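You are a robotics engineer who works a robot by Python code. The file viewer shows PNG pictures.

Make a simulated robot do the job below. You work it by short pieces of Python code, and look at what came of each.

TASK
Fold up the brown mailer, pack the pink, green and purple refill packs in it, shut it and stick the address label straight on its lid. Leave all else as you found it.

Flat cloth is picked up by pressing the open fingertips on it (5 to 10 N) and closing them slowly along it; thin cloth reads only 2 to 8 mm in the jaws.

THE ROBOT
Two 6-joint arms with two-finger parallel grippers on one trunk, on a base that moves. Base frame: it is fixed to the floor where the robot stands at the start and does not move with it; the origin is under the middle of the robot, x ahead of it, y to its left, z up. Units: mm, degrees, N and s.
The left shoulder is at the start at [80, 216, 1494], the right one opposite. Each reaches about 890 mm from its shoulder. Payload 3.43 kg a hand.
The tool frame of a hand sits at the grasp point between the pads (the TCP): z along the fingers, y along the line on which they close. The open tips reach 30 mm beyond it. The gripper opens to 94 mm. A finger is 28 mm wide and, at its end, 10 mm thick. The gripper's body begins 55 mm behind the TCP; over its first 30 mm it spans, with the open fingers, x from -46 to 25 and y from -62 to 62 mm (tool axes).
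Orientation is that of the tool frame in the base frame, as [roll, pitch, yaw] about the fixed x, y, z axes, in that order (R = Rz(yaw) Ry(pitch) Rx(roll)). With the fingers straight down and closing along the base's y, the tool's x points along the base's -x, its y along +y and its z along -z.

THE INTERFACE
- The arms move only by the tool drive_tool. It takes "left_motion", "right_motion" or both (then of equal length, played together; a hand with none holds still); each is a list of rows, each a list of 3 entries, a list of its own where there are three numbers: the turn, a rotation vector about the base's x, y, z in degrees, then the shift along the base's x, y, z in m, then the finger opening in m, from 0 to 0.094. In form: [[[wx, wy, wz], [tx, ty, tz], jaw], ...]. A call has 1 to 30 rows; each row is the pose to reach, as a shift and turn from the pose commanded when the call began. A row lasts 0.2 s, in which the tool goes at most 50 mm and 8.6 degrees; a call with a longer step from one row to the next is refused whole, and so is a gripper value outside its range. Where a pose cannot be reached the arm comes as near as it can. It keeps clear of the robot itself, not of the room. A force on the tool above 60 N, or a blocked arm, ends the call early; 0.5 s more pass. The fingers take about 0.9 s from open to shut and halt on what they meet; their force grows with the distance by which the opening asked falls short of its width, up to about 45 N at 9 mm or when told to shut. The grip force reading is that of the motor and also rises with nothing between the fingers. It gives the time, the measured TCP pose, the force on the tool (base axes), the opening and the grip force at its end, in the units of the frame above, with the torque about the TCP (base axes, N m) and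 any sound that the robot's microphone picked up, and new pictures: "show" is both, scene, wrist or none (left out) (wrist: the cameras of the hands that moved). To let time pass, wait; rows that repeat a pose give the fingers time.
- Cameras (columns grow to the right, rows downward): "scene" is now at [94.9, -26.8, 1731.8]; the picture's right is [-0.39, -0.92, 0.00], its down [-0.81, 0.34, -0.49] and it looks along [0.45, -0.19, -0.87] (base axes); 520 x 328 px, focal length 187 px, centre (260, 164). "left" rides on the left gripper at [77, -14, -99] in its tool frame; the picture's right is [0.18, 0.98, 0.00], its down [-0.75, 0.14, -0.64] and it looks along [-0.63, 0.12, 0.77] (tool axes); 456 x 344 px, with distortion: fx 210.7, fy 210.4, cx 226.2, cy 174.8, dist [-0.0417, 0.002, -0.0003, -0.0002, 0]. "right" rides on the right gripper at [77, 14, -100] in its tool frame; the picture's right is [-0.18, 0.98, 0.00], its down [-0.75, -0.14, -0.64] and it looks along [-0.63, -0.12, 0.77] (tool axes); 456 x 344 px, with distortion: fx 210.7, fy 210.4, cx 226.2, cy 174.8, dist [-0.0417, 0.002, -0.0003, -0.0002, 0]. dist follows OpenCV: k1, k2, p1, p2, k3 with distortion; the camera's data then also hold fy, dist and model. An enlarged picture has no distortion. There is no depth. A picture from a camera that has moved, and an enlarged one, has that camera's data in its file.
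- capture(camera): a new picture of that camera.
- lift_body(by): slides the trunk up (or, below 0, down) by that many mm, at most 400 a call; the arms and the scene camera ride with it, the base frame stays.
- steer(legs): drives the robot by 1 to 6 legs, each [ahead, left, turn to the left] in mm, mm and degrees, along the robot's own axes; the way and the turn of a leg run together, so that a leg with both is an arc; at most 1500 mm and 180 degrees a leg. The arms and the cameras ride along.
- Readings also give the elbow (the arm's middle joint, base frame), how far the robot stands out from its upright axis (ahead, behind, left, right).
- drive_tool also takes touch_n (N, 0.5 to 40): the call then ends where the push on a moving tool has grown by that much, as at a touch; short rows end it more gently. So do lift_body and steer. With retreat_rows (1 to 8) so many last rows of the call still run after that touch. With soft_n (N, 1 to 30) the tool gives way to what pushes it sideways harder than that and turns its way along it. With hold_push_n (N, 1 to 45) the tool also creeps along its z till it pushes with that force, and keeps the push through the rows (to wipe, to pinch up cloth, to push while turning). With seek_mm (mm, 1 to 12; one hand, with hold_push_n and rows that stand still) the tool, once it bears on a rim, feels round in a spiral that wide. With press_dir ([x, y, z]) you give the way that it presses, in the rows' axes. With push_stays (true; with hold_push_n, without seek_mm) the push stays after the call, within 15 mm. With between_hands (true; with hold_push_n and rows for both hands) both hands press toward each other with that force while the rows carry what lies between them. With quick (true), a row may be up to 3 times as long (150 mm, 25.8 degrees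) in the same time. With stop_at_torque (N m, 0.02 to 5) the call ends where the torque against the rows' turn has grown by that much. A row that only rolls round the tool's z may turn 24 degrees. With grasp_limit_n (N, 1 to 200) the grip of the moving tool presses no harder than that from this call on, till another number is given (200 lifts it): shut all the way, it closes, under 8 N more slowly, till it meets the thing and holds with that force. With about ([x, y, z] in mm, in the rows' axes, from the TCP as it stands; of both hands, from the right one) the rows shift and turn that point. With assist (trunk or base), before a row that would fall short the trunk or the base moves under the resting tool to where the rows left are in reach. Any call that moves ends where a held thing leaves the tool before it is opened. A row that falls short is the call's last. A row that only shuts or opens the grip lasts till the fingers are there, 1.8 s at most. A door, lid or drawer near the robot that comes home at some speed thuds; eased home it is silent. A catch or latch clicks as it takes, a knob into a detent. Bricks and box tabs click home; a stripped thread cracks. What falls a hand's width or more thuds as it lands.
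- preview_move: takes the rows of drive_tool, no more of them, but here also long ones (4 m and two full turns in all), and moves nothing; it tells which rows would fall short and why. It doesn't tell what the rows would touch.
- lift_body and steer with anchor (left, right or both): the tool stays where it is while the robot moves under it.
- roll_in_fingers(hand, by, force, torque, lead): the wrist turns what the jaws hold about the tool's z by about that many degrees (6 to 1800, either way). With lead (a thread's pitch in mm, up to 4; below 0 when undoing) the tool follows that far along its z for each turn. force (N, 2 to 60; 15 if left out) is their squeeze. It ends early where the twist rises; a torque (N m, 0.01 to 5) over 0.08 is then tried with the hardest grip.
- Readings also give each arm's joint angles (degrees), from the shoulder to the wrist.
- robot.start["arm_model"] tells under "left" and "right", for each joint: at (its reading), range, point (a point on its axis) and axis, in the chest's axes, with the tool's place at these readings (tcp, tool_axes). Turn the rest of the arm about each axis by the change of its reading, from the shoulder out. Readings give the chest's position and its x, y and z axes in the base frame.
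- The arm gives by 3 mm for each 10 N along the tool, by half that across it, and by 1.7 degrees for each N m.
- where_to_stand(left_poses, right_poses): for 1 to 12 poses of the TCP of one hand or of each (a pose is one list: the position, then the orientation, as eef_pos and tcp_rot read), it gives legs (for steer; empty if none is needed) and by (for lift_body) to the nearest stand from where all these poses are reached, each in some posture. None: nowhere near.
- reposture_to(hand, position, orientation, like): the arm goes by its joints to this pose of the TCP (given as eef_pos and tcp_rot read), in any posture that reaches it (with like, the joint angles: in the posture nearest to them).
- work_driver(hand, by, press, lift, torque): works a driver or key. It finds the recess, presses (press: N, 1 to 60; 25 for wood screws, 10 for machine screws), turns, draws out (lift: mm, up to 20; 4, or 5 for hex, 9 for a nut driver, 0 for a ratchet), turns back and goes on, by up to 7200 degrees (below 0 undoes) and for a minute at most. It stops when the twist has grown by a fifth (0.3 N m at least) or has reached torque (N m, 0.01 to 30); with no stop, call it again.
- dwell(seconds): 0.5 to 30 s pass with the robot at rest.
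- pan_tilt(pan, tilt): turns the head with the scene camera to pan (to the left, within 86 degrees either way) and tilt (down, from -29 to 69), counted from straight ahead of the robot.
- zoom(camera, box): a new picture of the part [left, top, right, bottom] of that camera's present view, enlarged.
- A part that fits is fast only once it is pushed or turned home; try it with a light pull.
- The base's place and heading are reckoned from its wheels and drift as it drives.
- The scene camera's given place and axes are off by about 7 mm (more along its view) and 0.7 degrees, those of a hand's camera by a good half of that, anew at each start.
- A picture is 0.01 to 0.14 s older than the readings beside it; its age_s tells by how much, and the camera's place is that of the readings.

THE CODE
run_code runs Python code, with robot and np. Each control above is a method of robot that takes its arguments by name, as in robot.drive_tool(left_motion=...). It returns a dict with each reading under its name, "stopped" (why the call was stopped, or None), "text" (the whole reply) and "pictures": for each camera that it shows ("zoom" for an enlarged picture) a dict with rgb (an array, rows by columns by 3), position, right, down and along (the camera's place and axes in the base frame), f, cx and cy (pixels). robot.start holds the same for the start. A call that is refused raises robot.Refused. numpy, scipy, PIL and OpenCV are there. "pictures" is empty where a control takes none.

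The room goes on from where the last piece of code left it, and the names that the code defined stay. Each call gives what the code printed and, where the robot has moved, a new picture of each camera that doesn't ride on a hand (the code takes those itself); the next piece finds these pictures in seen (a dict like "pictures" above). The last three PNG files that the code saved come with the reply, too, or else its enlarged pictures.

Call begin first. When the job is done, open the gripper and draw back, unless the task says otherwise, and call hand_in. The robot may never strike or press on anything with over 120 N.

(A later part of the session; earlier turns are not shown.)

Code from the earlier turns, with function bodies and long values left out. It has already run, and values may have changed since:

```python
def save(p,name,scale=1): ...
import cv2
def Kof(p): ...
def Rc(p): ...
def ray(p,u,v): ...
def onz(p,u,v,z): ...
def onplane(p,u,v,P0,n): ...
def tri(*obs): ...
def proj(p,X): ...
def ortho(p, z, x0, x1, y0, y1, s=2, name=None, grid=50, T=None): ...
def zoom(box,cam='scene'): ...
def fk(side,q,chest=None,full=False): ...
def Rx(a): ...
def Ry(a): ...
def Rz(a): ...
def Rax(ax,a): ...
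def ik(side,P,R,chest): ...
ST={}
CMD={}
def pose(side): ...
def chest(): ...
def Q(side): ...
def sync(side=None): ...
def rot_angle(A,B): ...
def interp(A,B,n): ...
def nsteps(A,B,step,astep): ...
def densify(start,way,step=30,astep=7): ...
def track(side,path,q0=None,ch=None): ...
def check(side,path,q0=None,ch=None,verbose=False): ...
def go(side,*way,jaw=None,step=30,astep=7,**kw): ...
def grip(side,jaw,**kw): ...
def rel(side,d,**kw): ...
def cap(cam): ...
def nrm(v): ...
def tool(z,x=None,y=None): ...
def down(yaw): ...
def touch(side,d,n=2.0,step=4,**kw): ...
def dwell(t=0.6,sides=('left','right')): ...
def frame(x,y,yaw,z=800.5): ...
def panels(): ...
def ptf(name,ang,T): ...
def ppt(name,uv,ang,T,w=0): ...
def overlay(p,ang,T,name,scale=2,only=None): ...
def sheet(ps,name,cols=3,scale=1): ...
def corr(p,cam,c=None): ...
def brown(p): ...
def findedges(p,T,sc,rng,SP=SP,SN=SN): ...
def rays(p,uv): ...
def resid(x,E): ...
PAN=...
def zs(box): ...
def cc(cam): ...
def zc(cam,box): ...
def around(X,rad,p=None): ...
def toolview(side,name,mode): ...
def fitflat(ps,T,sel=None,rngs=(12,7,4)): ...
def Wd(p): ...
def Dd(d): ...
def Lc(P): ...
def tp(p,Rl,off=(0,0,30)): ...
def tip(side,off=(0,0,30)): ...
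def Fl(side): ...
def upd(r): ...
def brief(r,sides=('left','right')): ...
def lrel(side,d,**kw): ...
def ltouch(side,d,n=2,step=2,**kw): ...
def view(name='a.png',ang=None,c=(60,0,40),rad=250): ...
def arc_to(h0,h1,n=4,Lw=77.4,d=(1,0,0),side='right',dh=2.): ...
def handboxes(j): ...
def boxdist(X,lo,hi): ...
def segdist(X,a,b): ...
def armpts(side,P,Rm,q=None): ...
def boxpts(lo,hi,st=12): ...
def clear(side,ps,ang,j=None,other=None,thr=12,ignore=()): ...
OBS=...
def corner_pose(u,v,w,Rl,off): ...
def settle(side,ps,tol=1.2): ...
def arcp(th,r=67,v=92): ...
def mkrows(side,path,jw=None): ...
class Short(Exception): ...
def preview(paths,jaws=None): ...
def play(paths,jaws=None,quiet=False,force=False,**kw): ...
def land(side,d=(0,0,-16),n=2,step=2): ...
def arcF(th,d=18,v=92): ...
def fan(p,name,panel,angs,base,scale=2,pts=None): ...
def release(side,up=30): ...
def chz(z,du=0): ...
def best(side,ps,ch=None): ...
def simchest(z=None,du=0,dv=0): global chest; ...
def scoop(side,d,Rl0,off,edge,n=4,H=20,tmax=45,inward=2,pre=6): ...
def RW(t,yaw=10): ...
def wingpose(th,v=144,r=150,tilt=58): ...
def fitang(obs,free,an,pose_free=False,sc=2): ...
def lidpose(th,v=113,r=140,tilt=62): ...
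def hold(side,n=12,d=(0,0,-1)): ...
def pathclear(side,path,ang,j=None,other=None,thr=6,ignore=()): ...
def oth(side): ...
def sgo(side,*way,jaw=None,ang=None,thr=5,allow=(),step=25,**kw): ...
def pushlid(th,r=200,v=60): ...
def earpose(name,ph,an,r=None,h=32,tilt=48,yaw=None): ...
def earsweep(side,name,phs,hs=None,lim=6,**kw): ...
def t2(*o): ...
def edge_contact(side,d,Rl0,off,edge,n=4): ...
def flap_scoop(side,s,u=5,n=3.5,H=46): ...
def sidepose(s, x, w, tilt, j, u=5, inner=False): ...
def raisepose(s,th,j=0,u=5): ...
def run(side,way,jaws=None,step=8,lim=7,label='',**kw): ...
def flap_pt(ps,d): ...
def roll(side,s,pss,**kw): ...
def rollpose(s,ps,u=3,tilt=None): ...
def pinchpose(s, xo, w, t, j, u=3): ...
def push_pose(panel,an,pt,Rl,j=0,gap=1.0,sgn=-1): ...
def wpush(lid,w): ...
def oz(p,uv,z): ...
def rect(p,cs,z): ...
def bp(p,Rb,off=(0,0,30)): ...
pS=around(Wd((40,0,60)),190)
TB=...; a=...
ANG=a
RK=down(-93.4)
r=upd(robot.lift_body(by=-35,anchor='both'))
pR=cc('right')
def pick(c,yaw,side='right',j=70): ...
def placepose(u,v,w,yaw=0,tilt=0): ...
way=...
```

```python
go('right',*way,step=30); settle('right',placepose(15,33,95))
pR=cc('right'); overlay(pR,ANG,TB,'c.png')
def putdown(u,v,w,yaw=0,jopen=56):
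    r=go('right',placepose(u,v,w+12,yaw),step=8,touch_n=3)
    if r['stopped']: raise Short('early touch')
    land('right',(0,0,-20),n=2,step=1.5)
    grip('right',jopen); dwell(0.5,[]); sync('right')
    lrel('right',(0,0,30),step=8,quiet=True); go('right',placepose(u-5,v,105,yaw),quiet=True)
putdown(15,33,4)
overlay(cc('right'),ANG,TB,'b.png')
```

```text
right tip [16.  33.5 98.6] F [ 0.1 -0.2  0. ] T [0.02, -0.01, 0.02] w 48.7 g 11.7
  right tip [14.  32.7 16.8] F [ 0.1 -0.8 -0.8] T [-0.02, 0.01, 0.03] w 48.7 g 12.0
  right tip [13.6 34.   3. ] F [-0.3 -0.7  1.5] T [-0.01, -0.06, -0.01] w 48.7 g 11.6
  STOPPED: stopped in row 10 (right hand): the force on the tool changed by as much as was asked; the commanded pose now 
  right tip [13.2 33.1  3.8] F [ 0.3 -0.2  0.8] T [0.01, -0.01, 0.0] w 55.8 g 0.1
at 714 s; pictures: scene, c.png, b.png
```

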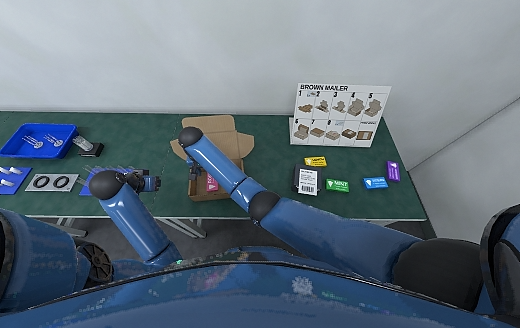

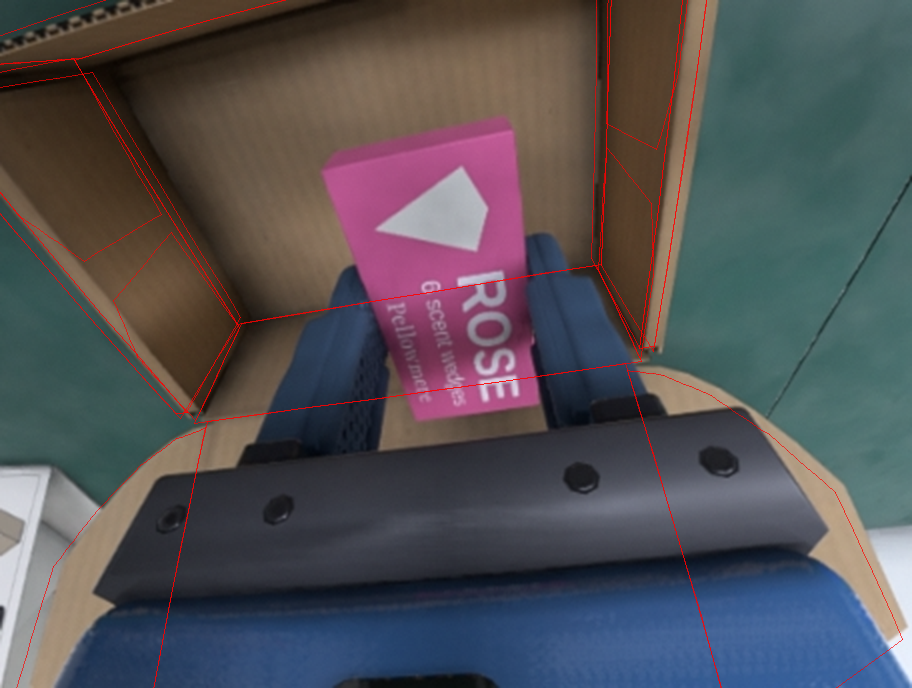

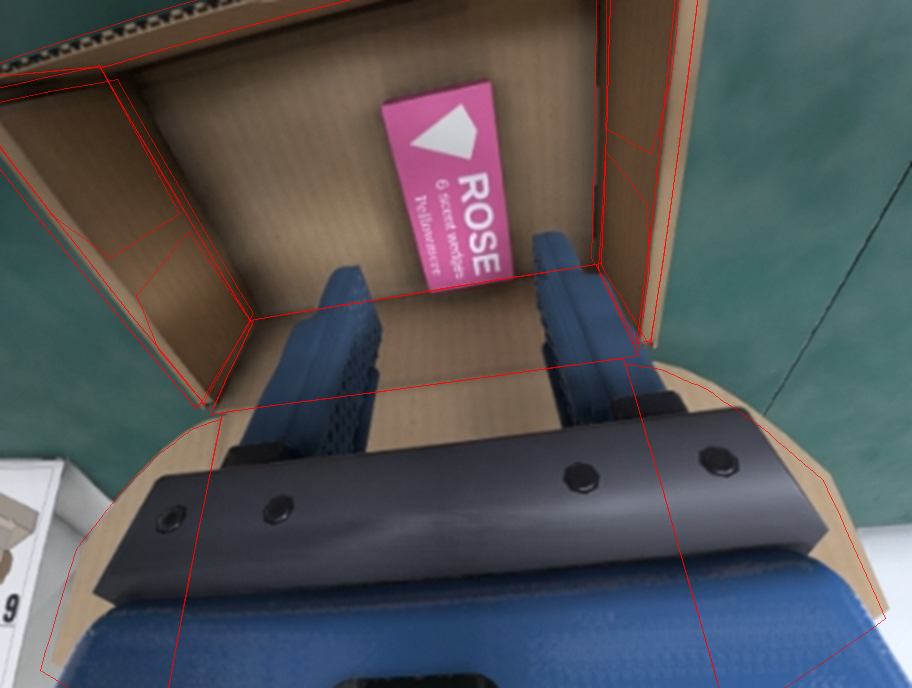

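```python
sgo('right',placepose(0,-30,115,0,8),bp((620,-200,925),Ry(-20)@down(0)),bp((660,-420,925),Ry(-25)@down(-45)),bp((715,-520,895),Ry(-10)@down(-91.8)),quiet=True); dwell(0.5,[])
pR=cc('right'); ortho(pR,816,640,800,-620,-440,4,'a.png',grid=20)
def findpack(p,col,c,z=816,rad=80):
    im=np.array(ortho(p,z,c[0]-rad,c[0]+rad,c[1]-rad,c[1]+rad,4,None,grid=0)); hsv=cv2.cvtColor(im,cv2.COLOR_RGB2HSV)
    lo,hi={'green':((55,120,110),(75,255,255)),'purple':((125,120,110),(145,255,255))}[col]
    m=cv2.inRange(hsv,np.array(lo),np.array(hi)); m=cv2.morphologyEx(m,cv2.MORPH_OPEN,np.ones((5,5)))
    cs=max(cv2.findContours(m,cv2.RETR_EXTERNAL,cv2.CHAIN_APPROX_SIMPLE)[0],key=cv2.contourArea); b=cv2.boxPoints(cv2.minAreaRect(cs))
    X=np.c_[c[0]+rad-b[:,1]/4,c[1]+rad-b[:,0]/4]; e=[X[1]-X[0],X[2]-X[1]]; e.sort(key=lambda v:-np.linalg.norm(v))
    print(X.mean(0),np.linalg.norm(e,axis=1),np.degrees(np.arctan2(e[0][1],e[0][0])))
findpack(pR,'green',(718,-540))
```

```text
[ 716.3 -538.1] [99.  50.2] -91.9415
at 720 s; pictures: scene, a.png
```

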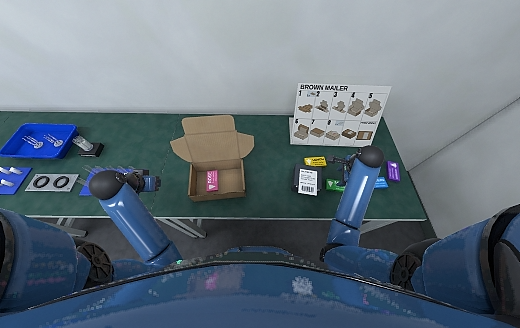

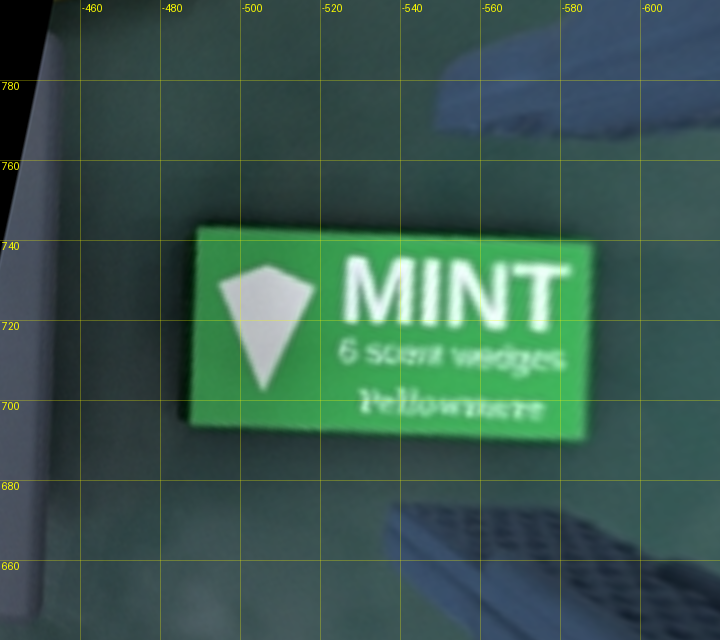

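```python
pick((716.8,-538.3),-91.9)
way=[bp((705,-545,910),Ry(-12)@down(-88)),bp((660,-420,928),Ry(-25)@down(-45)),bp((620,-200,925),Ry(-20)@down(0)),placepose(5,-40,112,0,8),placepose(14,-34,100)]
print(pathclear('right',densify(CMD['right'],way),ANG,50,oth('right'),12))
go('right',*way,step=30); settle('right',placepose(14,-34,95))
putdown(14,-34,4,jopen=55)
overlay(cc('right'),ANG,TB,'b.png')
```

```text
right tip [ -69.1 -537.3    4. ] F [-0.6 -0.5  1.2] T [0.0, -0.02, -0.01] w 70.0 g 0.1
  right tip [ -68.9 -537.3    4.5] F [-0.  -0.1  0.2] T [0.01, 0.01, 0.01] w 48.8 g 12.4
  right tip [ -69.2 -539.1   30.2] F [0.6 0.1 0. ] T [0.03, -0.02, 0.0] w 48.8 g 12.1
  right tip [ -69.2 -539.1   30. ] F [-0.1 -0.3  0.3] T [-0.02, -0.06, -0.04] w 48.8 g 12.4
{}
  right tip [ 13.8 -33.8  98.3] F [-0.4  0.5  0. ] T [0.02, -0.01, 0.01] w 48.8 g 12.3
  ! right off by 4.1 mm 0.3 deg
  right tip [ 15.8 -33.7  19.7] F [-0.6  0.7 -0.3] T [0.01, 0.02, 0.0] w 48.8 g 13.1
  right tip [ 16.5 -30.8   7.6] F [0.5 0.1 0.1] T [-0.02, -0.04, -0.02] w 48.8 g 12.5
  STOPPED: stopped in row 9 (right hand): the force on the tool changed by as much as was asked; the commanded pose now l
  right tip [ 16.8 -30.7   7.2] F [-0.3  0.   0.3] T [-0.03, -0.0, 0.03] w 54.4 g 0.1
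at 744 s; pictures: scene, b.png
```

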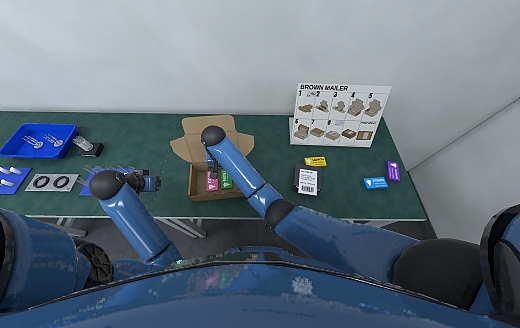

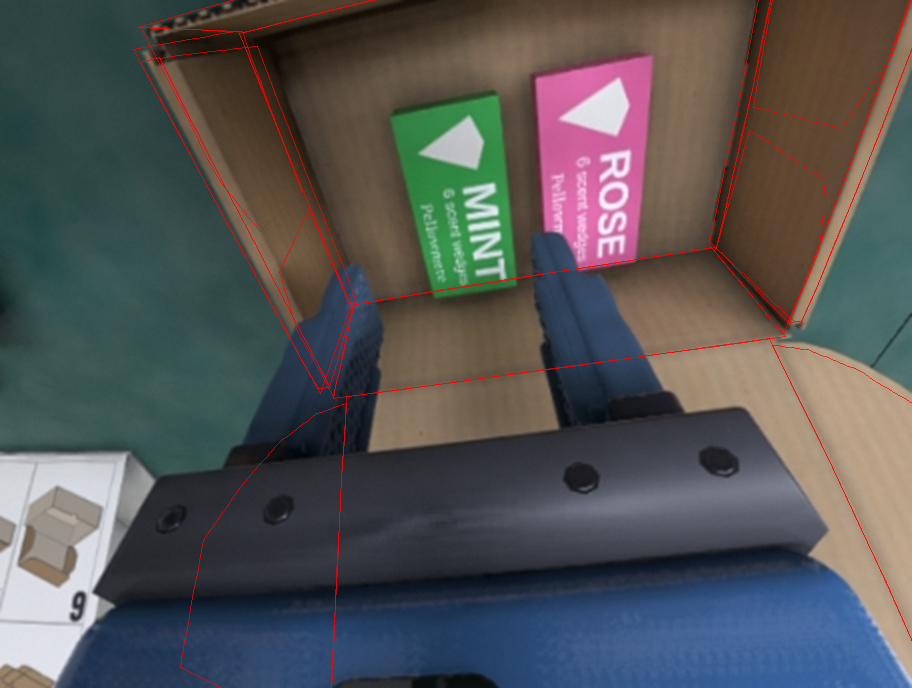

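```python
sgo('right',placepose(0,-60,118,0,8),bp((620,-200,925),Ry(-20)@down(0)),bp((720,-480,925),Ry(-20)@down(-8)),quiet=True)
r=upd(robot.steer(legs=[[0,-130,0]])); sync(); print(ST['robot x, y, heading'])
sgo('right',bp((815,-800,885),Ry(-6)@down(-8.8)),quiet=True,jaw=70); dwell(0.5,[])
pR=cc('right'); ortho(pR,816,720,920,-900,-700,4,'a.png',grid=20); save(pR,'b.png',2); findpack(pR,'purple',(830,-815))
```

```text
! right off by 4.7 mm 0.2 deg
[239.7, -355.1, 7.5]
[ 832.8 -813.1] [99.9 49.7] -7.6960707
at 753 s; pictures: scene, a.png, b.png
```

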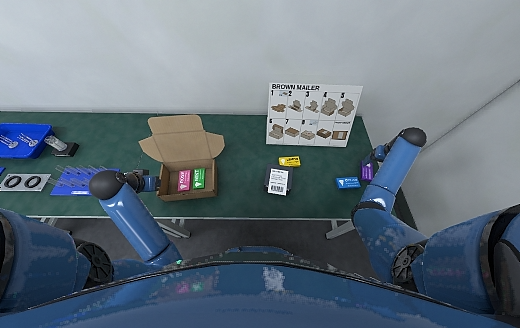

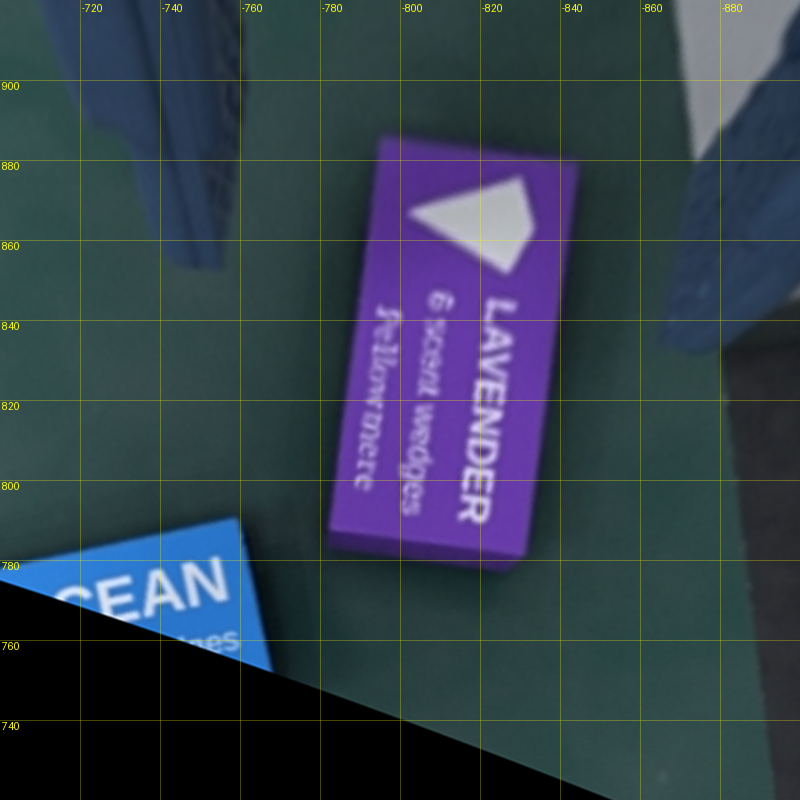

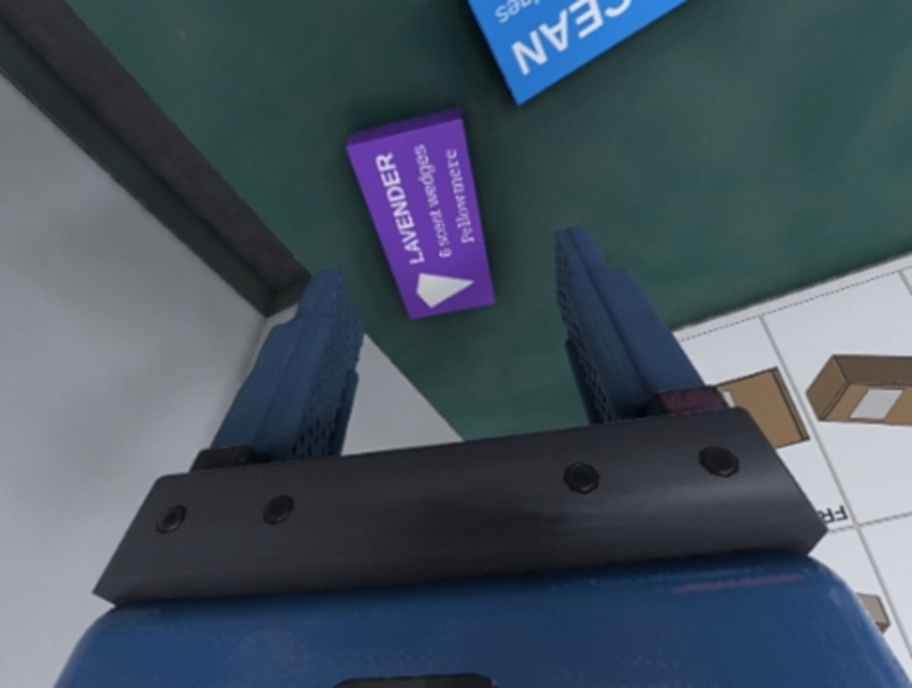

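```python
pick((833.5,-813.2),-7.7)
sgo('right',bp((820,-800,905),Ry(-8)@down(-7.7)),bp((720,-560,930),Ry(-22)@down(0)),quiet=True)
r=upd(robot.steer(legs=[[0,140,0]])); sync(); print(ST['robot x, y, heading'])
way=[bp((620,-200,930),Rz(13)@Ry(-15)@down(40)),placepose(5,-20,112,90,5),placepose(12,0,100,90)]
print(pathclear('right',densify(CMD['right'],way),ANG,50,oth('right'),12))
go('right',*way,step=30); settle('right',placepose(12,0,95,90))
pR=cc('right'); overlay(pR,ANG,TB,'b.png'); pS=around(Wd((40,0,60)),190); overlay(pS,ANG,TB,'a.png')
```

```text
right tip [ -21.8 -834.9    3.7] F [0.  1.  0.7] T [0.02, -0.01, 0.02] w 69.6 g 0.0
  right tip [ -21.9 -835.2    3.8] F [-0.  -0.   0.1] T [-0.01, -0.01, 0.02] w 49.1 g 12.7
  right tip [ -21.2 -834.7   27.7] F [-0.8 -0.4  0.2] T [0.02, 0.0, -0.01] w 49.1 g 12.6
  right tip [ -21.  -834.7   27.6] F [ 0.4 -0.1 -0.6] T [-0.0, 0.03, 0.01] w 49.1 g 12.4
[219.8, -217.6, 8.0]
{}
  ! right off by 4.2 mm 0.5 deg
  right tip [12.9 -3.9 99.7] F [-0.5  0.2 -0.4] T [0.03, 0.01, -0.04] w 49.1 g 13.0
at 771 s; pictures: scene, b.png, a.png
```

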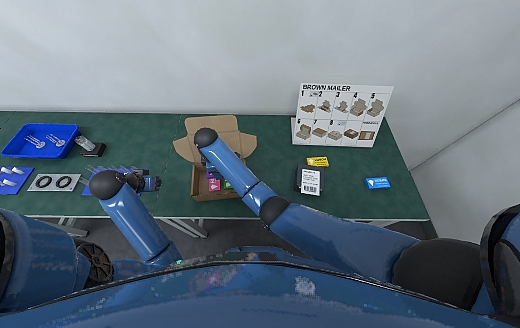

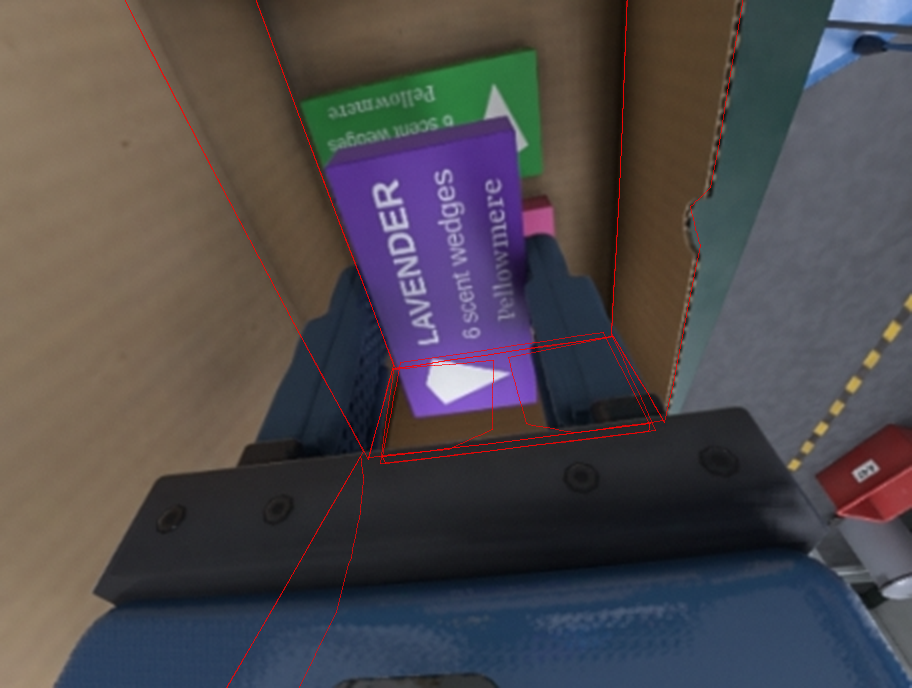

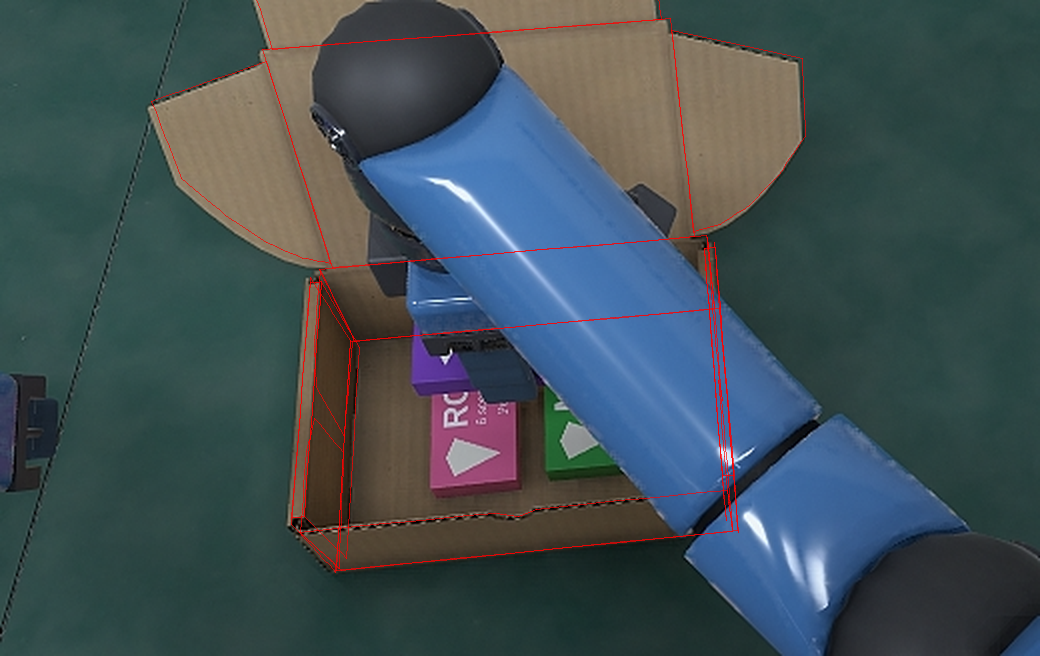

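```python
putdown(16,2,22,90,jopen=58)
overlay(cc('right'),ANG,TB,'b.png')
sgo('right',placepose(0,-60,118,60,8),tp((-30,-230,150),Ry(-20)@down(20)),quiet=True); grip('right',0,quiet=True,grasp_limit_n=200)
pS=around(Wd((20,0,40)),130); save(pS,'a.png',2)
```

```text
right tip [13.7  3.9 35.5] F [-0.4 -0.   0. ] T [-0.01, 0.02, 0.01] w 49.1 g 12.2
  right tip [16.4  3.  22.5] F [-0.1  0.2  0.6] T [0.03, -0.02, -0.01] w 49.1 g 12.4
  STOPPED: stopped in row 10 (right hand): the force on the tool changed by as much as was asked; the commanded pose now 
  right tip [14.9  4.6 22.9] F [ 0.3 -0.1  0.4] T [-0.02, -0.0, 0.02] w 58.0 g 0.1
at 785 s; pictures: scene, b.png, a.png
```

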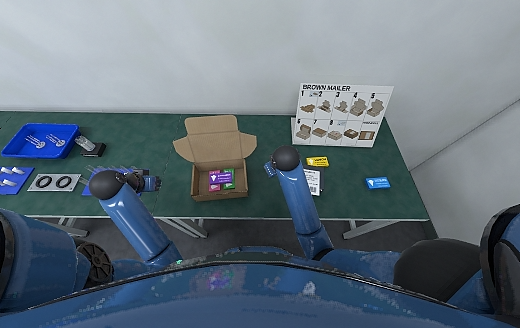

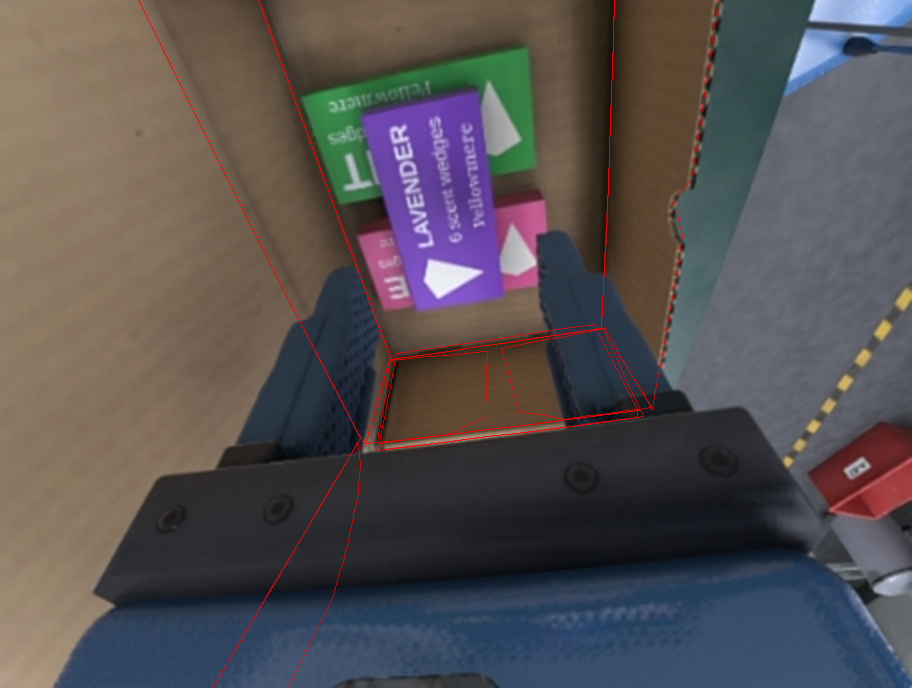

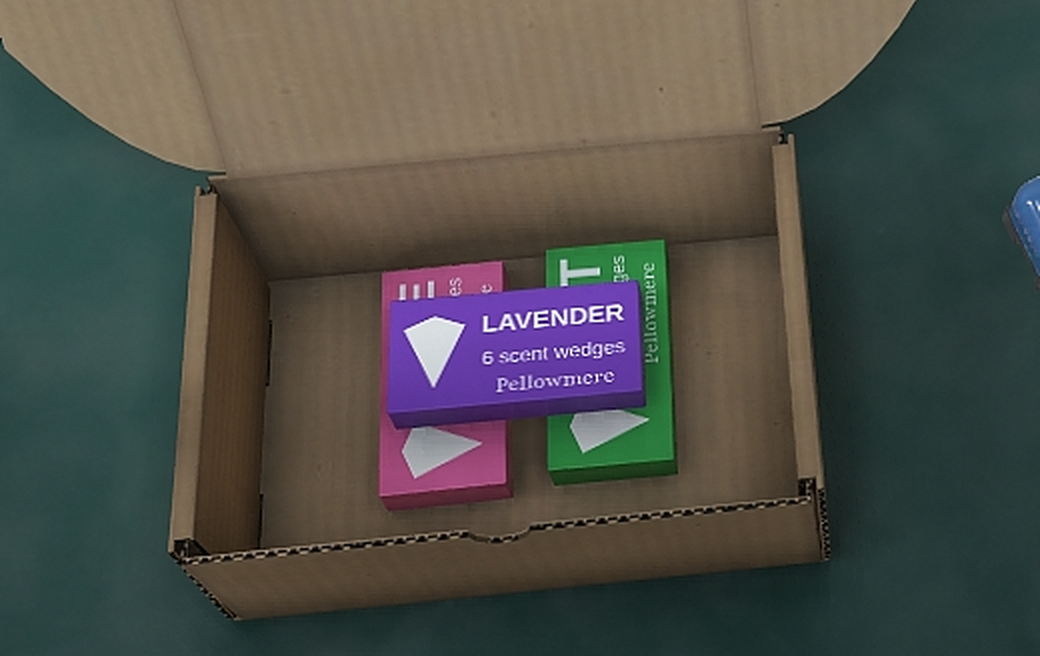

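```python
sgo('right',tp((-30,-330,150),Ry(-20)@down(20)),quiet=True)
sgo('left',tp((-60,170,160),Ry(-25)@down(0)),quiet=True)
r=upd(robot.steer(legs=[[2,109,0],[0,0,5.8]])); sync()
r=upd(robot.lift_body(by=110,anchor='both')); sync(); brief(r); print(ST['robot x, y, heading'],Lc(chest()[0]))
upd(robot.pan_tilt(pan=0,tilt=60))
pS=around(Wd((50,0,90)),200); overlay(pS,ANG,TB,'a.png'); pR=cc('right'); overlay(pR,ANG,TB,'b.png'); pL=cc('left'); overlay(pL,ANG,TB,'c.png')
```

```text
left tip [-75.3 312.8 159.7] F [ 0.2 -1.2  0.1] T [-0.0, 0.02, 0.02] w 0.0 g 32.2
  right tip [   4.1 -179.5  148.7] F [-0.3  0.4 -0.1] T [0.01, -0.0, -0.02] w 0.0 g 33.7
  >> left hand out of reach, approached as far as the arm can: row 1
[210.3, -109.2, 13.3] [-458.    -1.7  671.3]
at 792 s; pictures: scene, a.png, b.png, c.png
```

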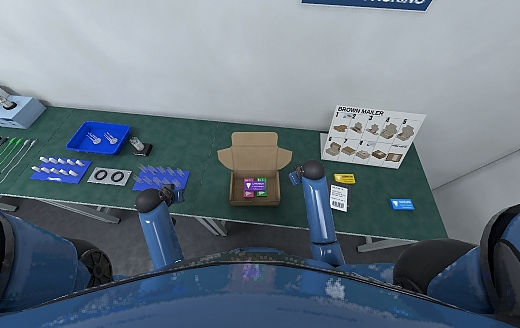

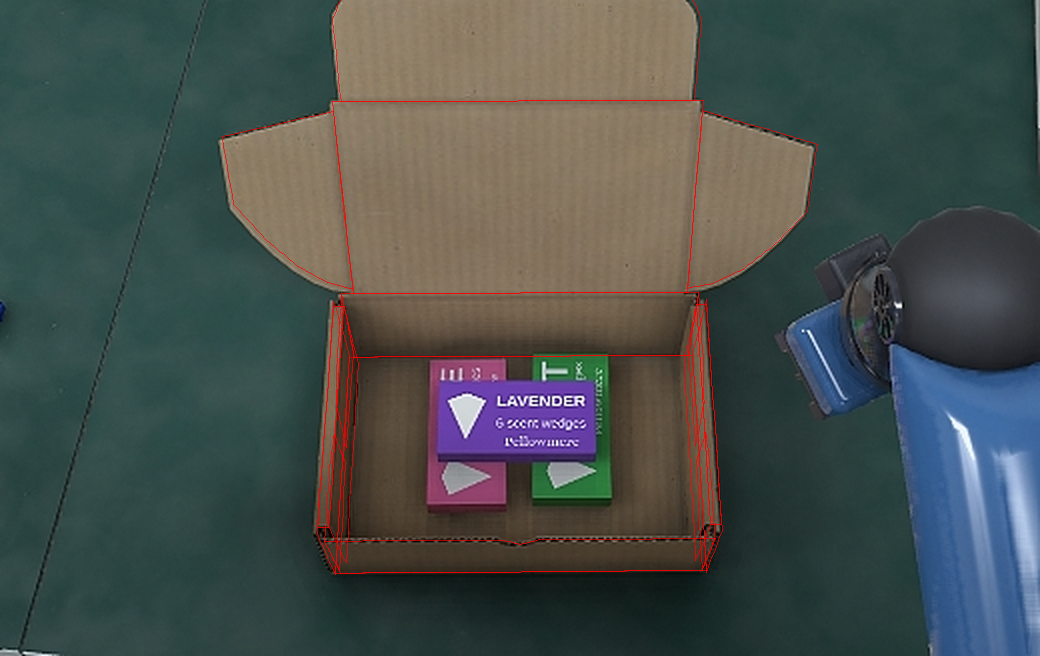

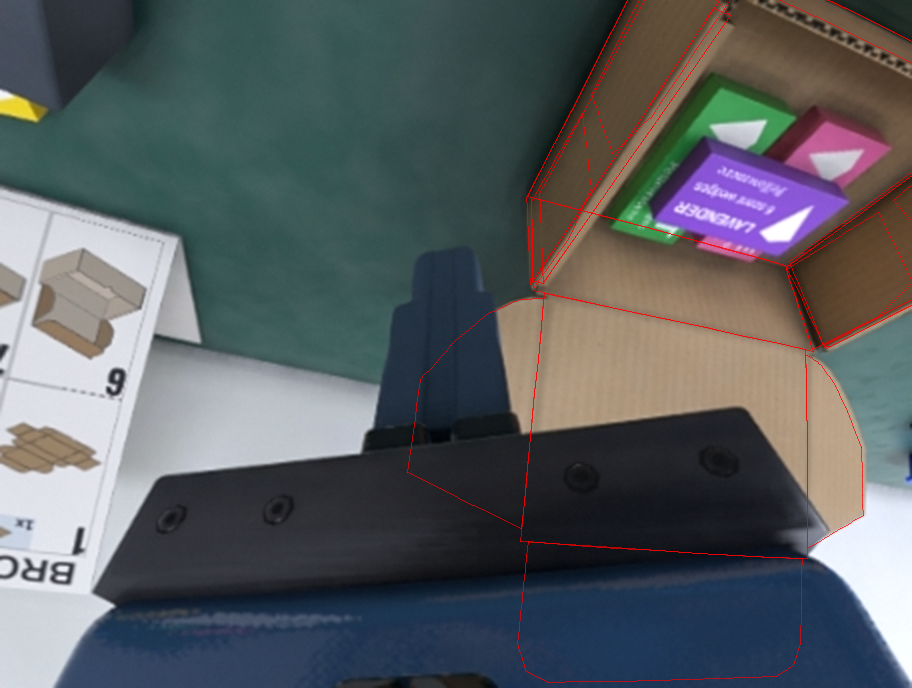

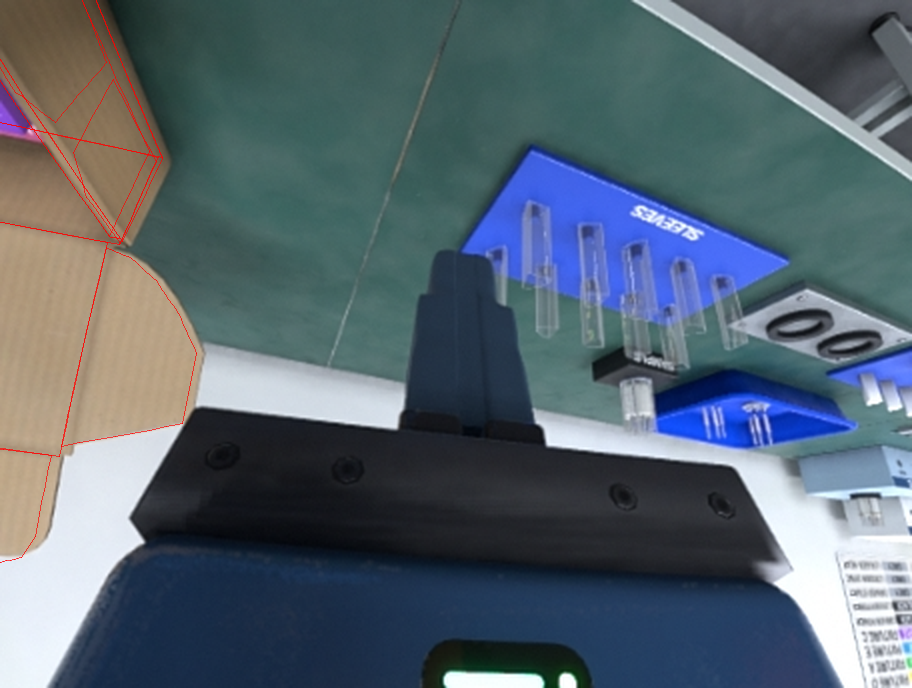

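```python
import inspect
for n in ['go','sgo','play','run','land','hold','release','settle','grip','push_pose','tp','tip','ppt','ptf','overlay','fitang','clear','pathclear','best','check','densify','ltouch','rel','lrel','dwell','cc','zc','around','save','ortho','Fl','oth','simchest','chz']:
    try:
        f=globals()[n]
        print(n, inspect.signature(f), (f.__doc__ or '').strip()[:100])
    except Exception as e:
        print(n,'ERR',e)
print(ANG); print(TB); print(PAN)
p=cc('scene'); save(p,'s.png',2)
```

```text
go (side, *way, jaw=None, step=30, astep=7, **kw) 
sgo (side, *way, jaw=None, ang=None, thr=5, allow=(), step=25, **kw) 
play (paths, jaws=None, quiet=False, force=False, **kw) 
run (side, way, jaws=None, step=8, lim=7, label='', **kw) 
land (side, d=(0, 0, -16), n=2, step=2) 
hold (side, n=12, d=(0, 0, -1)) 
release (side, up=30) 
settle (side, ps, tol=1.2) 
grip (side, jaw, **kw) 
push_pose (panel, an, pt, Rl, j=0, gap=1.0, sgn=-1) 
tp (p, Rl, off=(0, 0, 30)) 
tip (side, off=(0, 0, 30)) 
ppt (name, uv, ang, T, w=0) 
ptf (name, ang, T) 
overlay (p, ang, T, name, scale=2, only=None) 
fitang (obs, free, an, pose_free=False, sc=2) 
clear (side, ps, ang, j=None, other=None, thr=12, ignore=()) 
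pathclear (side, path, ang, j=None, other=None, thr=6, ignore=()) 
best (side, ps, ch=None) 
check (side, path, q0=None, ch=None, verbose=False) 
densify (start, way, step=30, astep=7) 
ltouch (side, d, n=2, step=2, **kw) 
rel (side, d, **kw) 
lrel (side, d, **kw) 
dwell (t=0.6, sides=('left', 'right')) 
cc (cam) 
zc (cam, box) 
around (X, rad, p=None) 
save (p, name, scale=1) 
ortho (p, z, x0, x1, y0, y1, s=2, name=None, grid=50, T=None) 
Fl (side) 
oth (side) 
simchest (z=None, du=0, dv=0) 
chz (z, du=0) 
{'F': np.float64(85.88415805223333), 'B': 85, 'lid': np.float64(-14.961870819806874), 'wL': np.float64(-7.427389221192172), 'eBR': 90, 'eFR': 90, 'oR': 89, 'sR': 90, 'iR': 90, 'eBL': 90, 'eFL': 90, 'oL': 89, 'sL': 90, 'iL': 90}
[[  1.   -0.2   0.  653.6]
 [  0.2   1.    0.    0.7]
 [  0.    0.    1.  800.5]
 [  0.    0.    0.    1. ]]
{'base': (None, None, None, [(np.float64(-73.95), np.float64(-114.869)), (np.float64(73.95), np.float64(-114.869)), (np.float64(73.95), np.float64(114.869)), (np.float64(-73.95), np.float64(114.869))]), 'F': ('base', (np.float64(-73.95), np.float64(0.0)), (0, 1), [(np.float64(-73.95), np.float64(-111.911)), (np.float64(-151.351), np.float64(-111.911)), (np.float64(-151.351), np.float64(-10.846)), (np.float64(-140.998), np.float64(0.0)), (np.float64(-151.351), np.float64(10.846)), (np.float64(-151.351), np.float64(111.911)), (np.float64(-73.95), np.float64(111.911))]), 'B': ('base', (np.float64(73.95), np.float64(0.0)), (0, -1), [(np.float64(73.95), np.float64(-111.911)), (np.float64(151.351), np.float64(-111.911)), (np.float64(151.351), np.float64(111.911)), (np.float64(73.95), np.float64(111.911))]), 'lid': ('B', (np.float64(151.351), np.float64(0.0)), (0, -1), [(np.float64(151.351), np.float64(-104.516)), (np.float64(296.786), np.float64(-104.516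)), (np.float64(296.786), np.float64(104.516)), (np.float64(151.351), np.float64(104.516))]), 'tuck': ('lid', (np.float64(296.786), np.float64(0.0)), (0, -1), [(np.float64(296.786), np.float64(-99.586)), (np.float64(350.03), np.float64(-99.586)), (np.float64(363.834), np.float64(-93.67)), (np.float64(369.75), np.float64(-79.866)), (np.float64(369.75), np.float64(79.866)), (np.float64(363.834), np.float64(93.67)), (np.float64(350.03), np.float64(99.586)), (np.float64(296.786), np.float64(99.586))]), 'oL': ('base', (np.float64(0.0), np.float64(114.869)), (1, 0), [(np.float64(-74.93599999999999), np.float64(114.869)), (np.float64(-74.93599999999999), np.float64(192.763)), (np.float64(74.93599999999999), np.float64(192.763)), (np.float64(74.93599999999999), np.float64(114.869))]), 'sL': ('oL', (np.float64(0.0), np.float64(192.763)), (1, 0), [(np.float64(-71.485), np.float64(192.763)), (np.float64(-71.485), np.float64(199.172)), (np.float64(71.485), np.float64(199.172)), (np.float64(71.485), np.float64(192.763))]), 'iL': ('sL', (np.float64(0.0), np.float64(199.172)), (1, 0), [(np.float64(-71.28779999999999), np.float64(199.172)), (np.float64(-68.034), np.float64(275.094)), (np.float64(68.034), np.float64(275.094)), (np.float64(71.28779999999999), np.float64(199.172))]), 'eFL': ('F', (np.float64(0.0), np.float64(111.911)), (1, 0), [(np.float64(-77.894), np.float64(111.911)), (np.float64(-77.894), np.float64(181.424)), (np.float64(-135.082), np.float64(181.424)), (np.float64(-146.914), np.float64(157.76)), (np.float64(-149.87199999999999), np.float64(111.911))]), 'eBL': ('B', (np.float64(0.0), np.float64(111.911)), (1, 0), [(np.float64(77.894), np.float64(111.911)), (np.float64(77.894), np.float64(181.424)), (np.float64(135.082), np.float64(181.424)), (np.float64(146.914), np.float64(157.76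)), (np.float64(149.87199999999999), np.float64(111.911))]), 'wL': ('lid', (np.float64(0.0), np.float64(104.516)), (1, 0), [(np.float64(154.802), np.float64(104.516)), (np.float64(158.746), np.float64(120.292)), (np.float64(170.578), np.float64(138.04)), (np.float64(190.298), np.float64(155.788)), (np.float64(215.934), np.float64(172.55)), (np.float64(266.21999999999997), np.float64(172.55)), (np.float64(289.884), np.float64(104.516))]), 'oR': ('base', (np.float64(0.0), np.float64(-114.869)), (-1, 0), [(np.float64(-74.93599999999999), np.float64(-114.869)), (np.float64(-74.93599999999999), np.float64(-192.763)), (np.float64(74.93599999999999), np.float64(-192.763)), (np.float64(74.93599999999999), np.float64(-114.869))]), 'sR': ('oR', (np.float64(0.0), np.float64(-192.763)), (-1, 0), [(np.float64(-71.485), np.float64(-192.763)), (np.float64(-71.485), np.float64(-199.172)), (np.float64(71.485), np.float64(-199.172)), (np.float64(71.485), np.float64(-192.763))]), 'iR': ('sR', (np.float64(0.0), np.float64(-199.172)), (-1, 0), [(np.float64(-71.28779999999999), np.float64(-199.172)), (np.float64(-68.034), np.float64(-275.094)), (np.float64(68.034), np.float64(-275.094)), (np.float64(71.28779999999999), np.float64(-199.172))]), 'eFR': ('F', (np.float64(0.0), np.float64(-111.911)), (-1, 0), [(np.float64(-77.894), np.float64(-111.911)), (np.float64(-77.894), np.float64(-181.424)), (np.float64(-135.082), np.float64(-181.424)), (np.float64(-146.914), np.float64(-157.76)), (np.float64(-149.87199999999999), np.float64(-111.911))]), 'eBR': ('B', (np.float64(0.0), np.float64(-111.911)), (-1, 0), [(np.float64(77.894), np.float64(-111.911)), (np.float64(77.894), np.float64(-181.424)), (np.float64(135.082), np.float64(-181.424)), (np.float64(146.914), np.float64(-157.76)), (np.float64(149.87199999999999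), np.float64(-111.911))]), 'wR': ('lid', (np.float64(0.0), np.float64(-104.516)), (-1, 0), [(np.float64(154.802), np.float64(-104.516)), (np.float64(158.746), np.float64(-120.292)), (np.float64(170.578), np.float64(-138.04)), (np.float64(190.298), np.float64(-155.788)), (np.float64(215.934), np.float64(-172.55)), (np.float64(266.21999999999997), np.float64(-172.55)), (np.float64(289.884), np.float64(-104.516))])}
at 792 s; pictures: s.png
```

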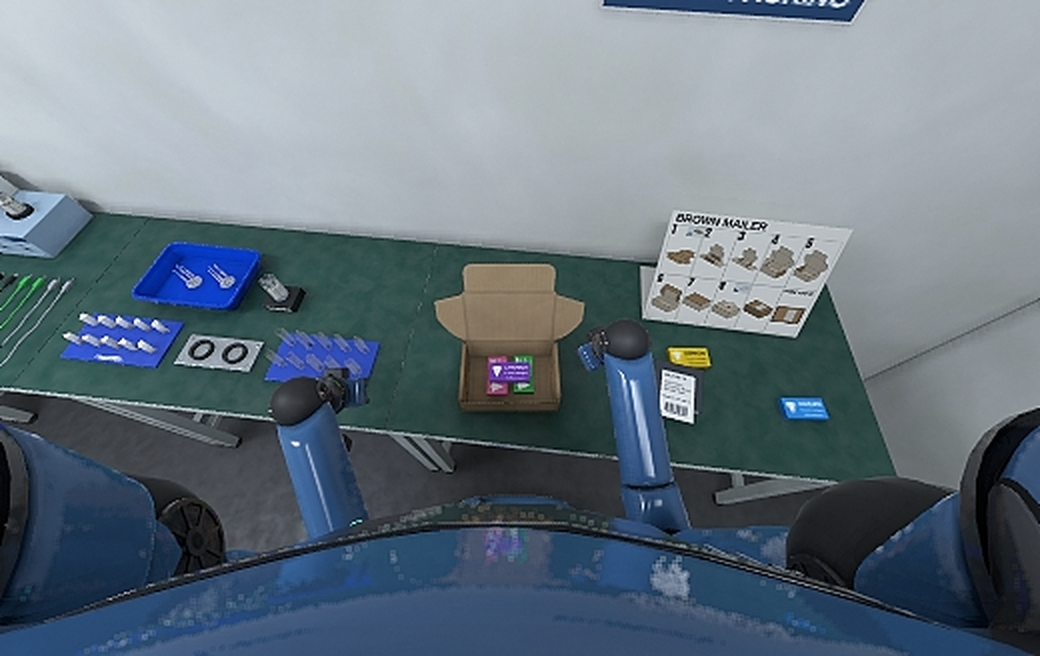

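```python
z=zc('scene',[318,100,432,172]); save(z,'card.png',1)
z=zc('scene',[205,125,305,215]); save(z,'box.png',1)
```

```text
at 792 s; pictures: card.png, box.png
```

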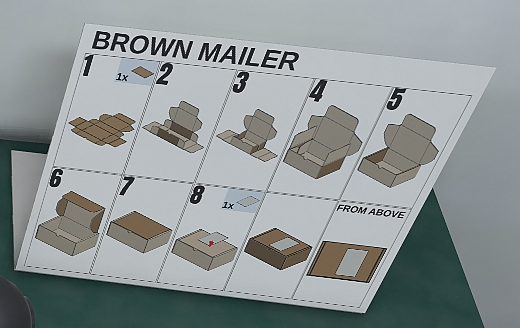

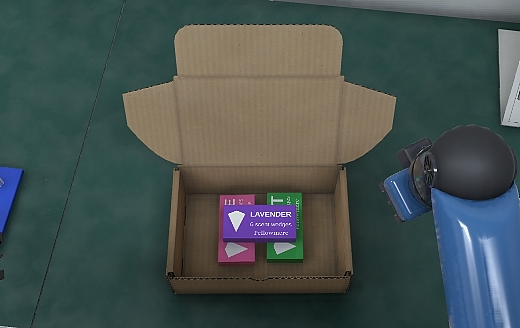

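```python
print(handboxes(8))
print(chest(), Lc(chest()[0]))
for s in ('left','right'): print(s,tip(s),np.round(TB[:3,:3].T@pose(s)[1],2),Q[s] if isinstance(Q,dict) else Q(s))
print(OBS.keys())
print(ST['text'] if 'text' in ST else ST.keys())
def forkpose(side,an,gam,camsign,r=35,fu=235,lead=0):
    # tool in the wing's plane; lead = extra turn of tool about hinge
    name='wL' if side=='left' else 'wR'; sg=1 if side=='left' else -1
    M=ptf(name,an,TB); h=M[:3,0]; rr=sg*M[:3,1]
    X=ppt(name,[(fu,sg*(104.516+r))],an,TB)[0]
    g=np.radians(gam); z=-(np.cos(g)*h+np.sin(g)*rr); x=camsign*(np.cos(g)*rr-np.sin(g)*h)
    Rm=np.c_[x,np.cross(z,x),z]
    return (X-30*z,Rm)
for side in('right','left'):
  nm='wL' if side=='left' else 'wR'
  for lid in(-15,5):
    for gam in(35,50,65):
      for cs in(1,-1):
        out=[]
        for ph in(0,45,90,135):
            an=dict(ANG,lid=lid); an[nm]=ph
            b=best(side,forkpose(side,an,gam,cs)); out.append(None if b is None else (b[0],b[1][-1]))
        print(side,lid,gam,cs,out)
```

```text
{'f+': ([-14, 4.0, 0], [14, 14.5, 30]), 'f-': ([-14, -14.5, 0], [14, -4.0, 30]), 'F+': ([-15, 3.0, -55], [15, 19.0, 0]), 'F-': ([-15, -19.0, -55], [15, -3.0, 0]), 'body': ([-27, -48, -112], [27, 48, -54]), 'block': ([-47, -17, -100], [-25, 17, -58]), 'cam': ([66, -32, -137], [108, 32, -96]), 'stalk': ([30, -18, -143], [70, 18, -118]), 'wrist': ([-31, -31, -205], [31, 31, -112])}
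(array([ 209.4, -110.7, 1471.8]), array([[ 1. , -0.2,  0. ],
       [ 0.2,  1. ,  0. ],
       [-0. ,  0. ,  1. ]])) [-458.    -1.6  671.3]
left [-75.4 312.8 160.2] [[-0.9 -0.1  0.4]
 [-0.1  1.   0. ]
 [-0.4  0.  -0.9]] [ 24.9 -21.    0.  127.2   7.8 -82.2 -18. ]
right [   4.2 -179.5  149.2] [[-0.8 -0.4  0.3]
 [-0.4  0.9  0. ]
 [-0.3 -0.1 -0.9]] [ -6.4  -6.9   0.  115.1  -0.1 -88.4 -19.8]
dict_keys(['printer', 'sleeves', 'card', 'lemon'])
clock: 792.0
left_eef_pos: [493.3, 282.0, 987.8]
left_tcp_rot: [179.9, 25.3, -160.5]
left_contact_force: [0.0, -0.3, -0.3]
left_wrist_torque: [0.0, -0.01, 0.0]
left_width: 0.0
left_gripper_force: 31.2
left_joint angles: [24.9, -21.0, 0.0, 127.2, 7.8, -82.2, -18.0]
left_elbow: [161.1, 59.6, 1117.8]
right_eef_pos: [691.1, -175.9, 977.9]
right_tcp_rot: [-172.9, 18.6, -139.3]
right_contact_force: [0.4, 0.0, -0.6]
right_wrist_torque: [0.01, 0.0, -0.04]
right_width: 0.0
right_gripper_force: 33.9
right_joint angles: [-6.4, -6.9, 0.0, 115.1, -0.1, -88.4, -19.8]
right_elbow: [331.4, -303.3, 1108.6]
trunk travel left (down, up): [-803.0, 37.0]
robot x, y, heading: [210.3, -109.2, 13.3]
stands out: [479.0, 381.0, 378.0, 374.0]
chest position: [209.4, -110.7, 1471.8]
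chest axes: [[0.9733, 0.2293, -0.0001], [-0.2293, 0.9733, 0.0], [0.0001, 0.0, 1.0]]
head pan, tilt: [0.0, 60.0]
right -15 35 1 [(9, -86), (16, -36), (19, 15), (9, 63)]
right -15 35 -1 [(9, 94), (16, 144), (7, -165), (9, -117)]
right -15 50 1 [(13, -92), (28, -41), (36, 18), (15, 66)]
right -15 50 -1 [(13, 88), (28, 139), (10, -162), (15, -114)]
right -15 65 1 [None, (41, -50), (39, 24), (21, 73)]
right -15 65 -1 [None, (41, 130), (16, -156), (21, -107)]
right 5 35 1 [(13, -90), (35, -45), (36, 22), (20, 74)]
right 5 35 -1 [(13, 90), (35, 135), (14, -158), (20, -106)]
right 5 50 1 [(15, -97), (42, -58), (36, 32), (25, 83)]
right 5 50 -1 [(15, 83), (42, 122), (24, -148), (25, -97)]
right 5 65 1 [(15, -106), (49, -77), (43, 55), (26, 94)]
right 5 65 -1 [(15, 74), (49, 103), (43, -125), (26, -86)]
left -15 35 1 [(9, -86), (16, -37), (19, 15), (9, 62)]
left -15 35 -1 [(9, 94), (16, 143), (7, -165), (9, -118)]
left -15 50 1 [(12, -91), (28, -42), (36, 17), (15, 66)]
left -15 50 -1 [(12, 89), (28, 138), (9, -163), (15, -114)]
left -15 65 1 [(6, -104), (40, -51), (38, 24), (21, 72)]
left -15 65 -1 [(6, 76), (40, 129), (16, -156), (21, -108)]
left 5 35 1 [(12, -90), (35, -46), (35, 21), (20, 74)]
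left 5 35 -1 [(12, 90), (35, 134), (13, -159), (20, -106)]
left 5 50 1 [(14, -97), (42, -59), (36, 31), (25, 83)]
left 5 50 -1 [(14, 83), (42, 121), (23, -149), (25, -97)]
left 5 65 1 [(14, -106), (49, -77), (42, 55), (26, 93)]
left 5 65 -1 [(14, 74), (49, 103), (42, -125), (26, -87)]
at 792 s; pictures: none, as the robot has not moved
```

```python
sync()
RhL=Rx(-30)@down(0)
holdL=lambda up=0,v=114,u=-35: tp((u,v,81+up),RhL)
for up in(60,15,0): print(up,best('left',holdL(up)),clear('left',holdL(up),ANG,0,oth('left')))
# right fork path clearance with left in hold pose
for ph in(0,30,60,90,115,135):
    an=dict(ANG,wR=ph); ps=forkpose('right',an,50,1)
    print(ph,Lc(ps[0]+30*ps[1][:,2]),clear('right',ps,an,8,('left',holdL(),0)))
sgo('left',tp((-45,220,170),Rx(-20)@Ry(-10)@down(0)),holdL(45,140),holdL(14))
dwell(0.5)
p=cc('left'); overlay(p,ANG,TB,'l.png')
```

```text
60 (12, [4, -2, 0, 105, 31, -103, 4]) {}
15 (19, [4, -2, 0, 98, 30, -96, 0]) {}
0 (21, [4, -2, 0, 95, 30, -94, -1]) {'f+/oL': 0.7, 'f-/oL': 3.1, 'f+/sL': 0.7, 'f-/sL': 3.1, 'f+/iL': 4.6, 'f-/iL': 3.8, 'f+/eFL': 4.5, 'f-/eFL': 4.5}
0 [ 109.3 -139.5  156.7] {'f+/wR': 4.0, 'f-/wR': 4.0, 'F+/wR': 3.0, 'F-/wR': 3.0, 'arm/card': 0.4}
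30 [  92.8 -134.8  162.7] {'f+/wR': 4.0, 'f-/wR': 4.0, 'F+/wR': 3.0, 'F-/wR': 3.0}
60 [  80.8 -122.   167.1] {'f+/wR': 4.0, 'f-/wR': 4.0, 'F+/wR': 3.0, 'F-/wR': 3.0}
90 [  76.4 -104.5  168.7] {'f+/wR': 4.0, 'f-/wR': 4.0, 'F+/wR': 3.0, 'F-/wR': 3.0}
115 [ 79.4 -89.7 167.6] {'f+/wR': 4.0, 'f-/wR': 4.0, 'F+/wR': 3.0, 'F-/wR': 3.0}
135 [ 86.  -79.8 165.2] {'f+/lid': 8.4, 'f+/wR': 4.0, 'f-/wR': 4.0, 'F+/wR': 3.0, 'F-/wR': 3.0}
  left tip [-34.1 114.5  94.6] F [-0.1  1.2 -0.2] T [-0.03, 0.01, -0.01] w 0.0 g 31.8
  left tip [-34.4 114.9  94.9] F [-0.2  0.   0.1] T [-0.01, -0.03, 0.01] w 0.0 g 31.6
  right tip [   3.8 -179.8  149.5] F [ 0.3 -0.3  0.3] T [0.02, 0.0, 0.01] w 0.0 g 34.3
at 795 s; pictures: scene, l.png
```

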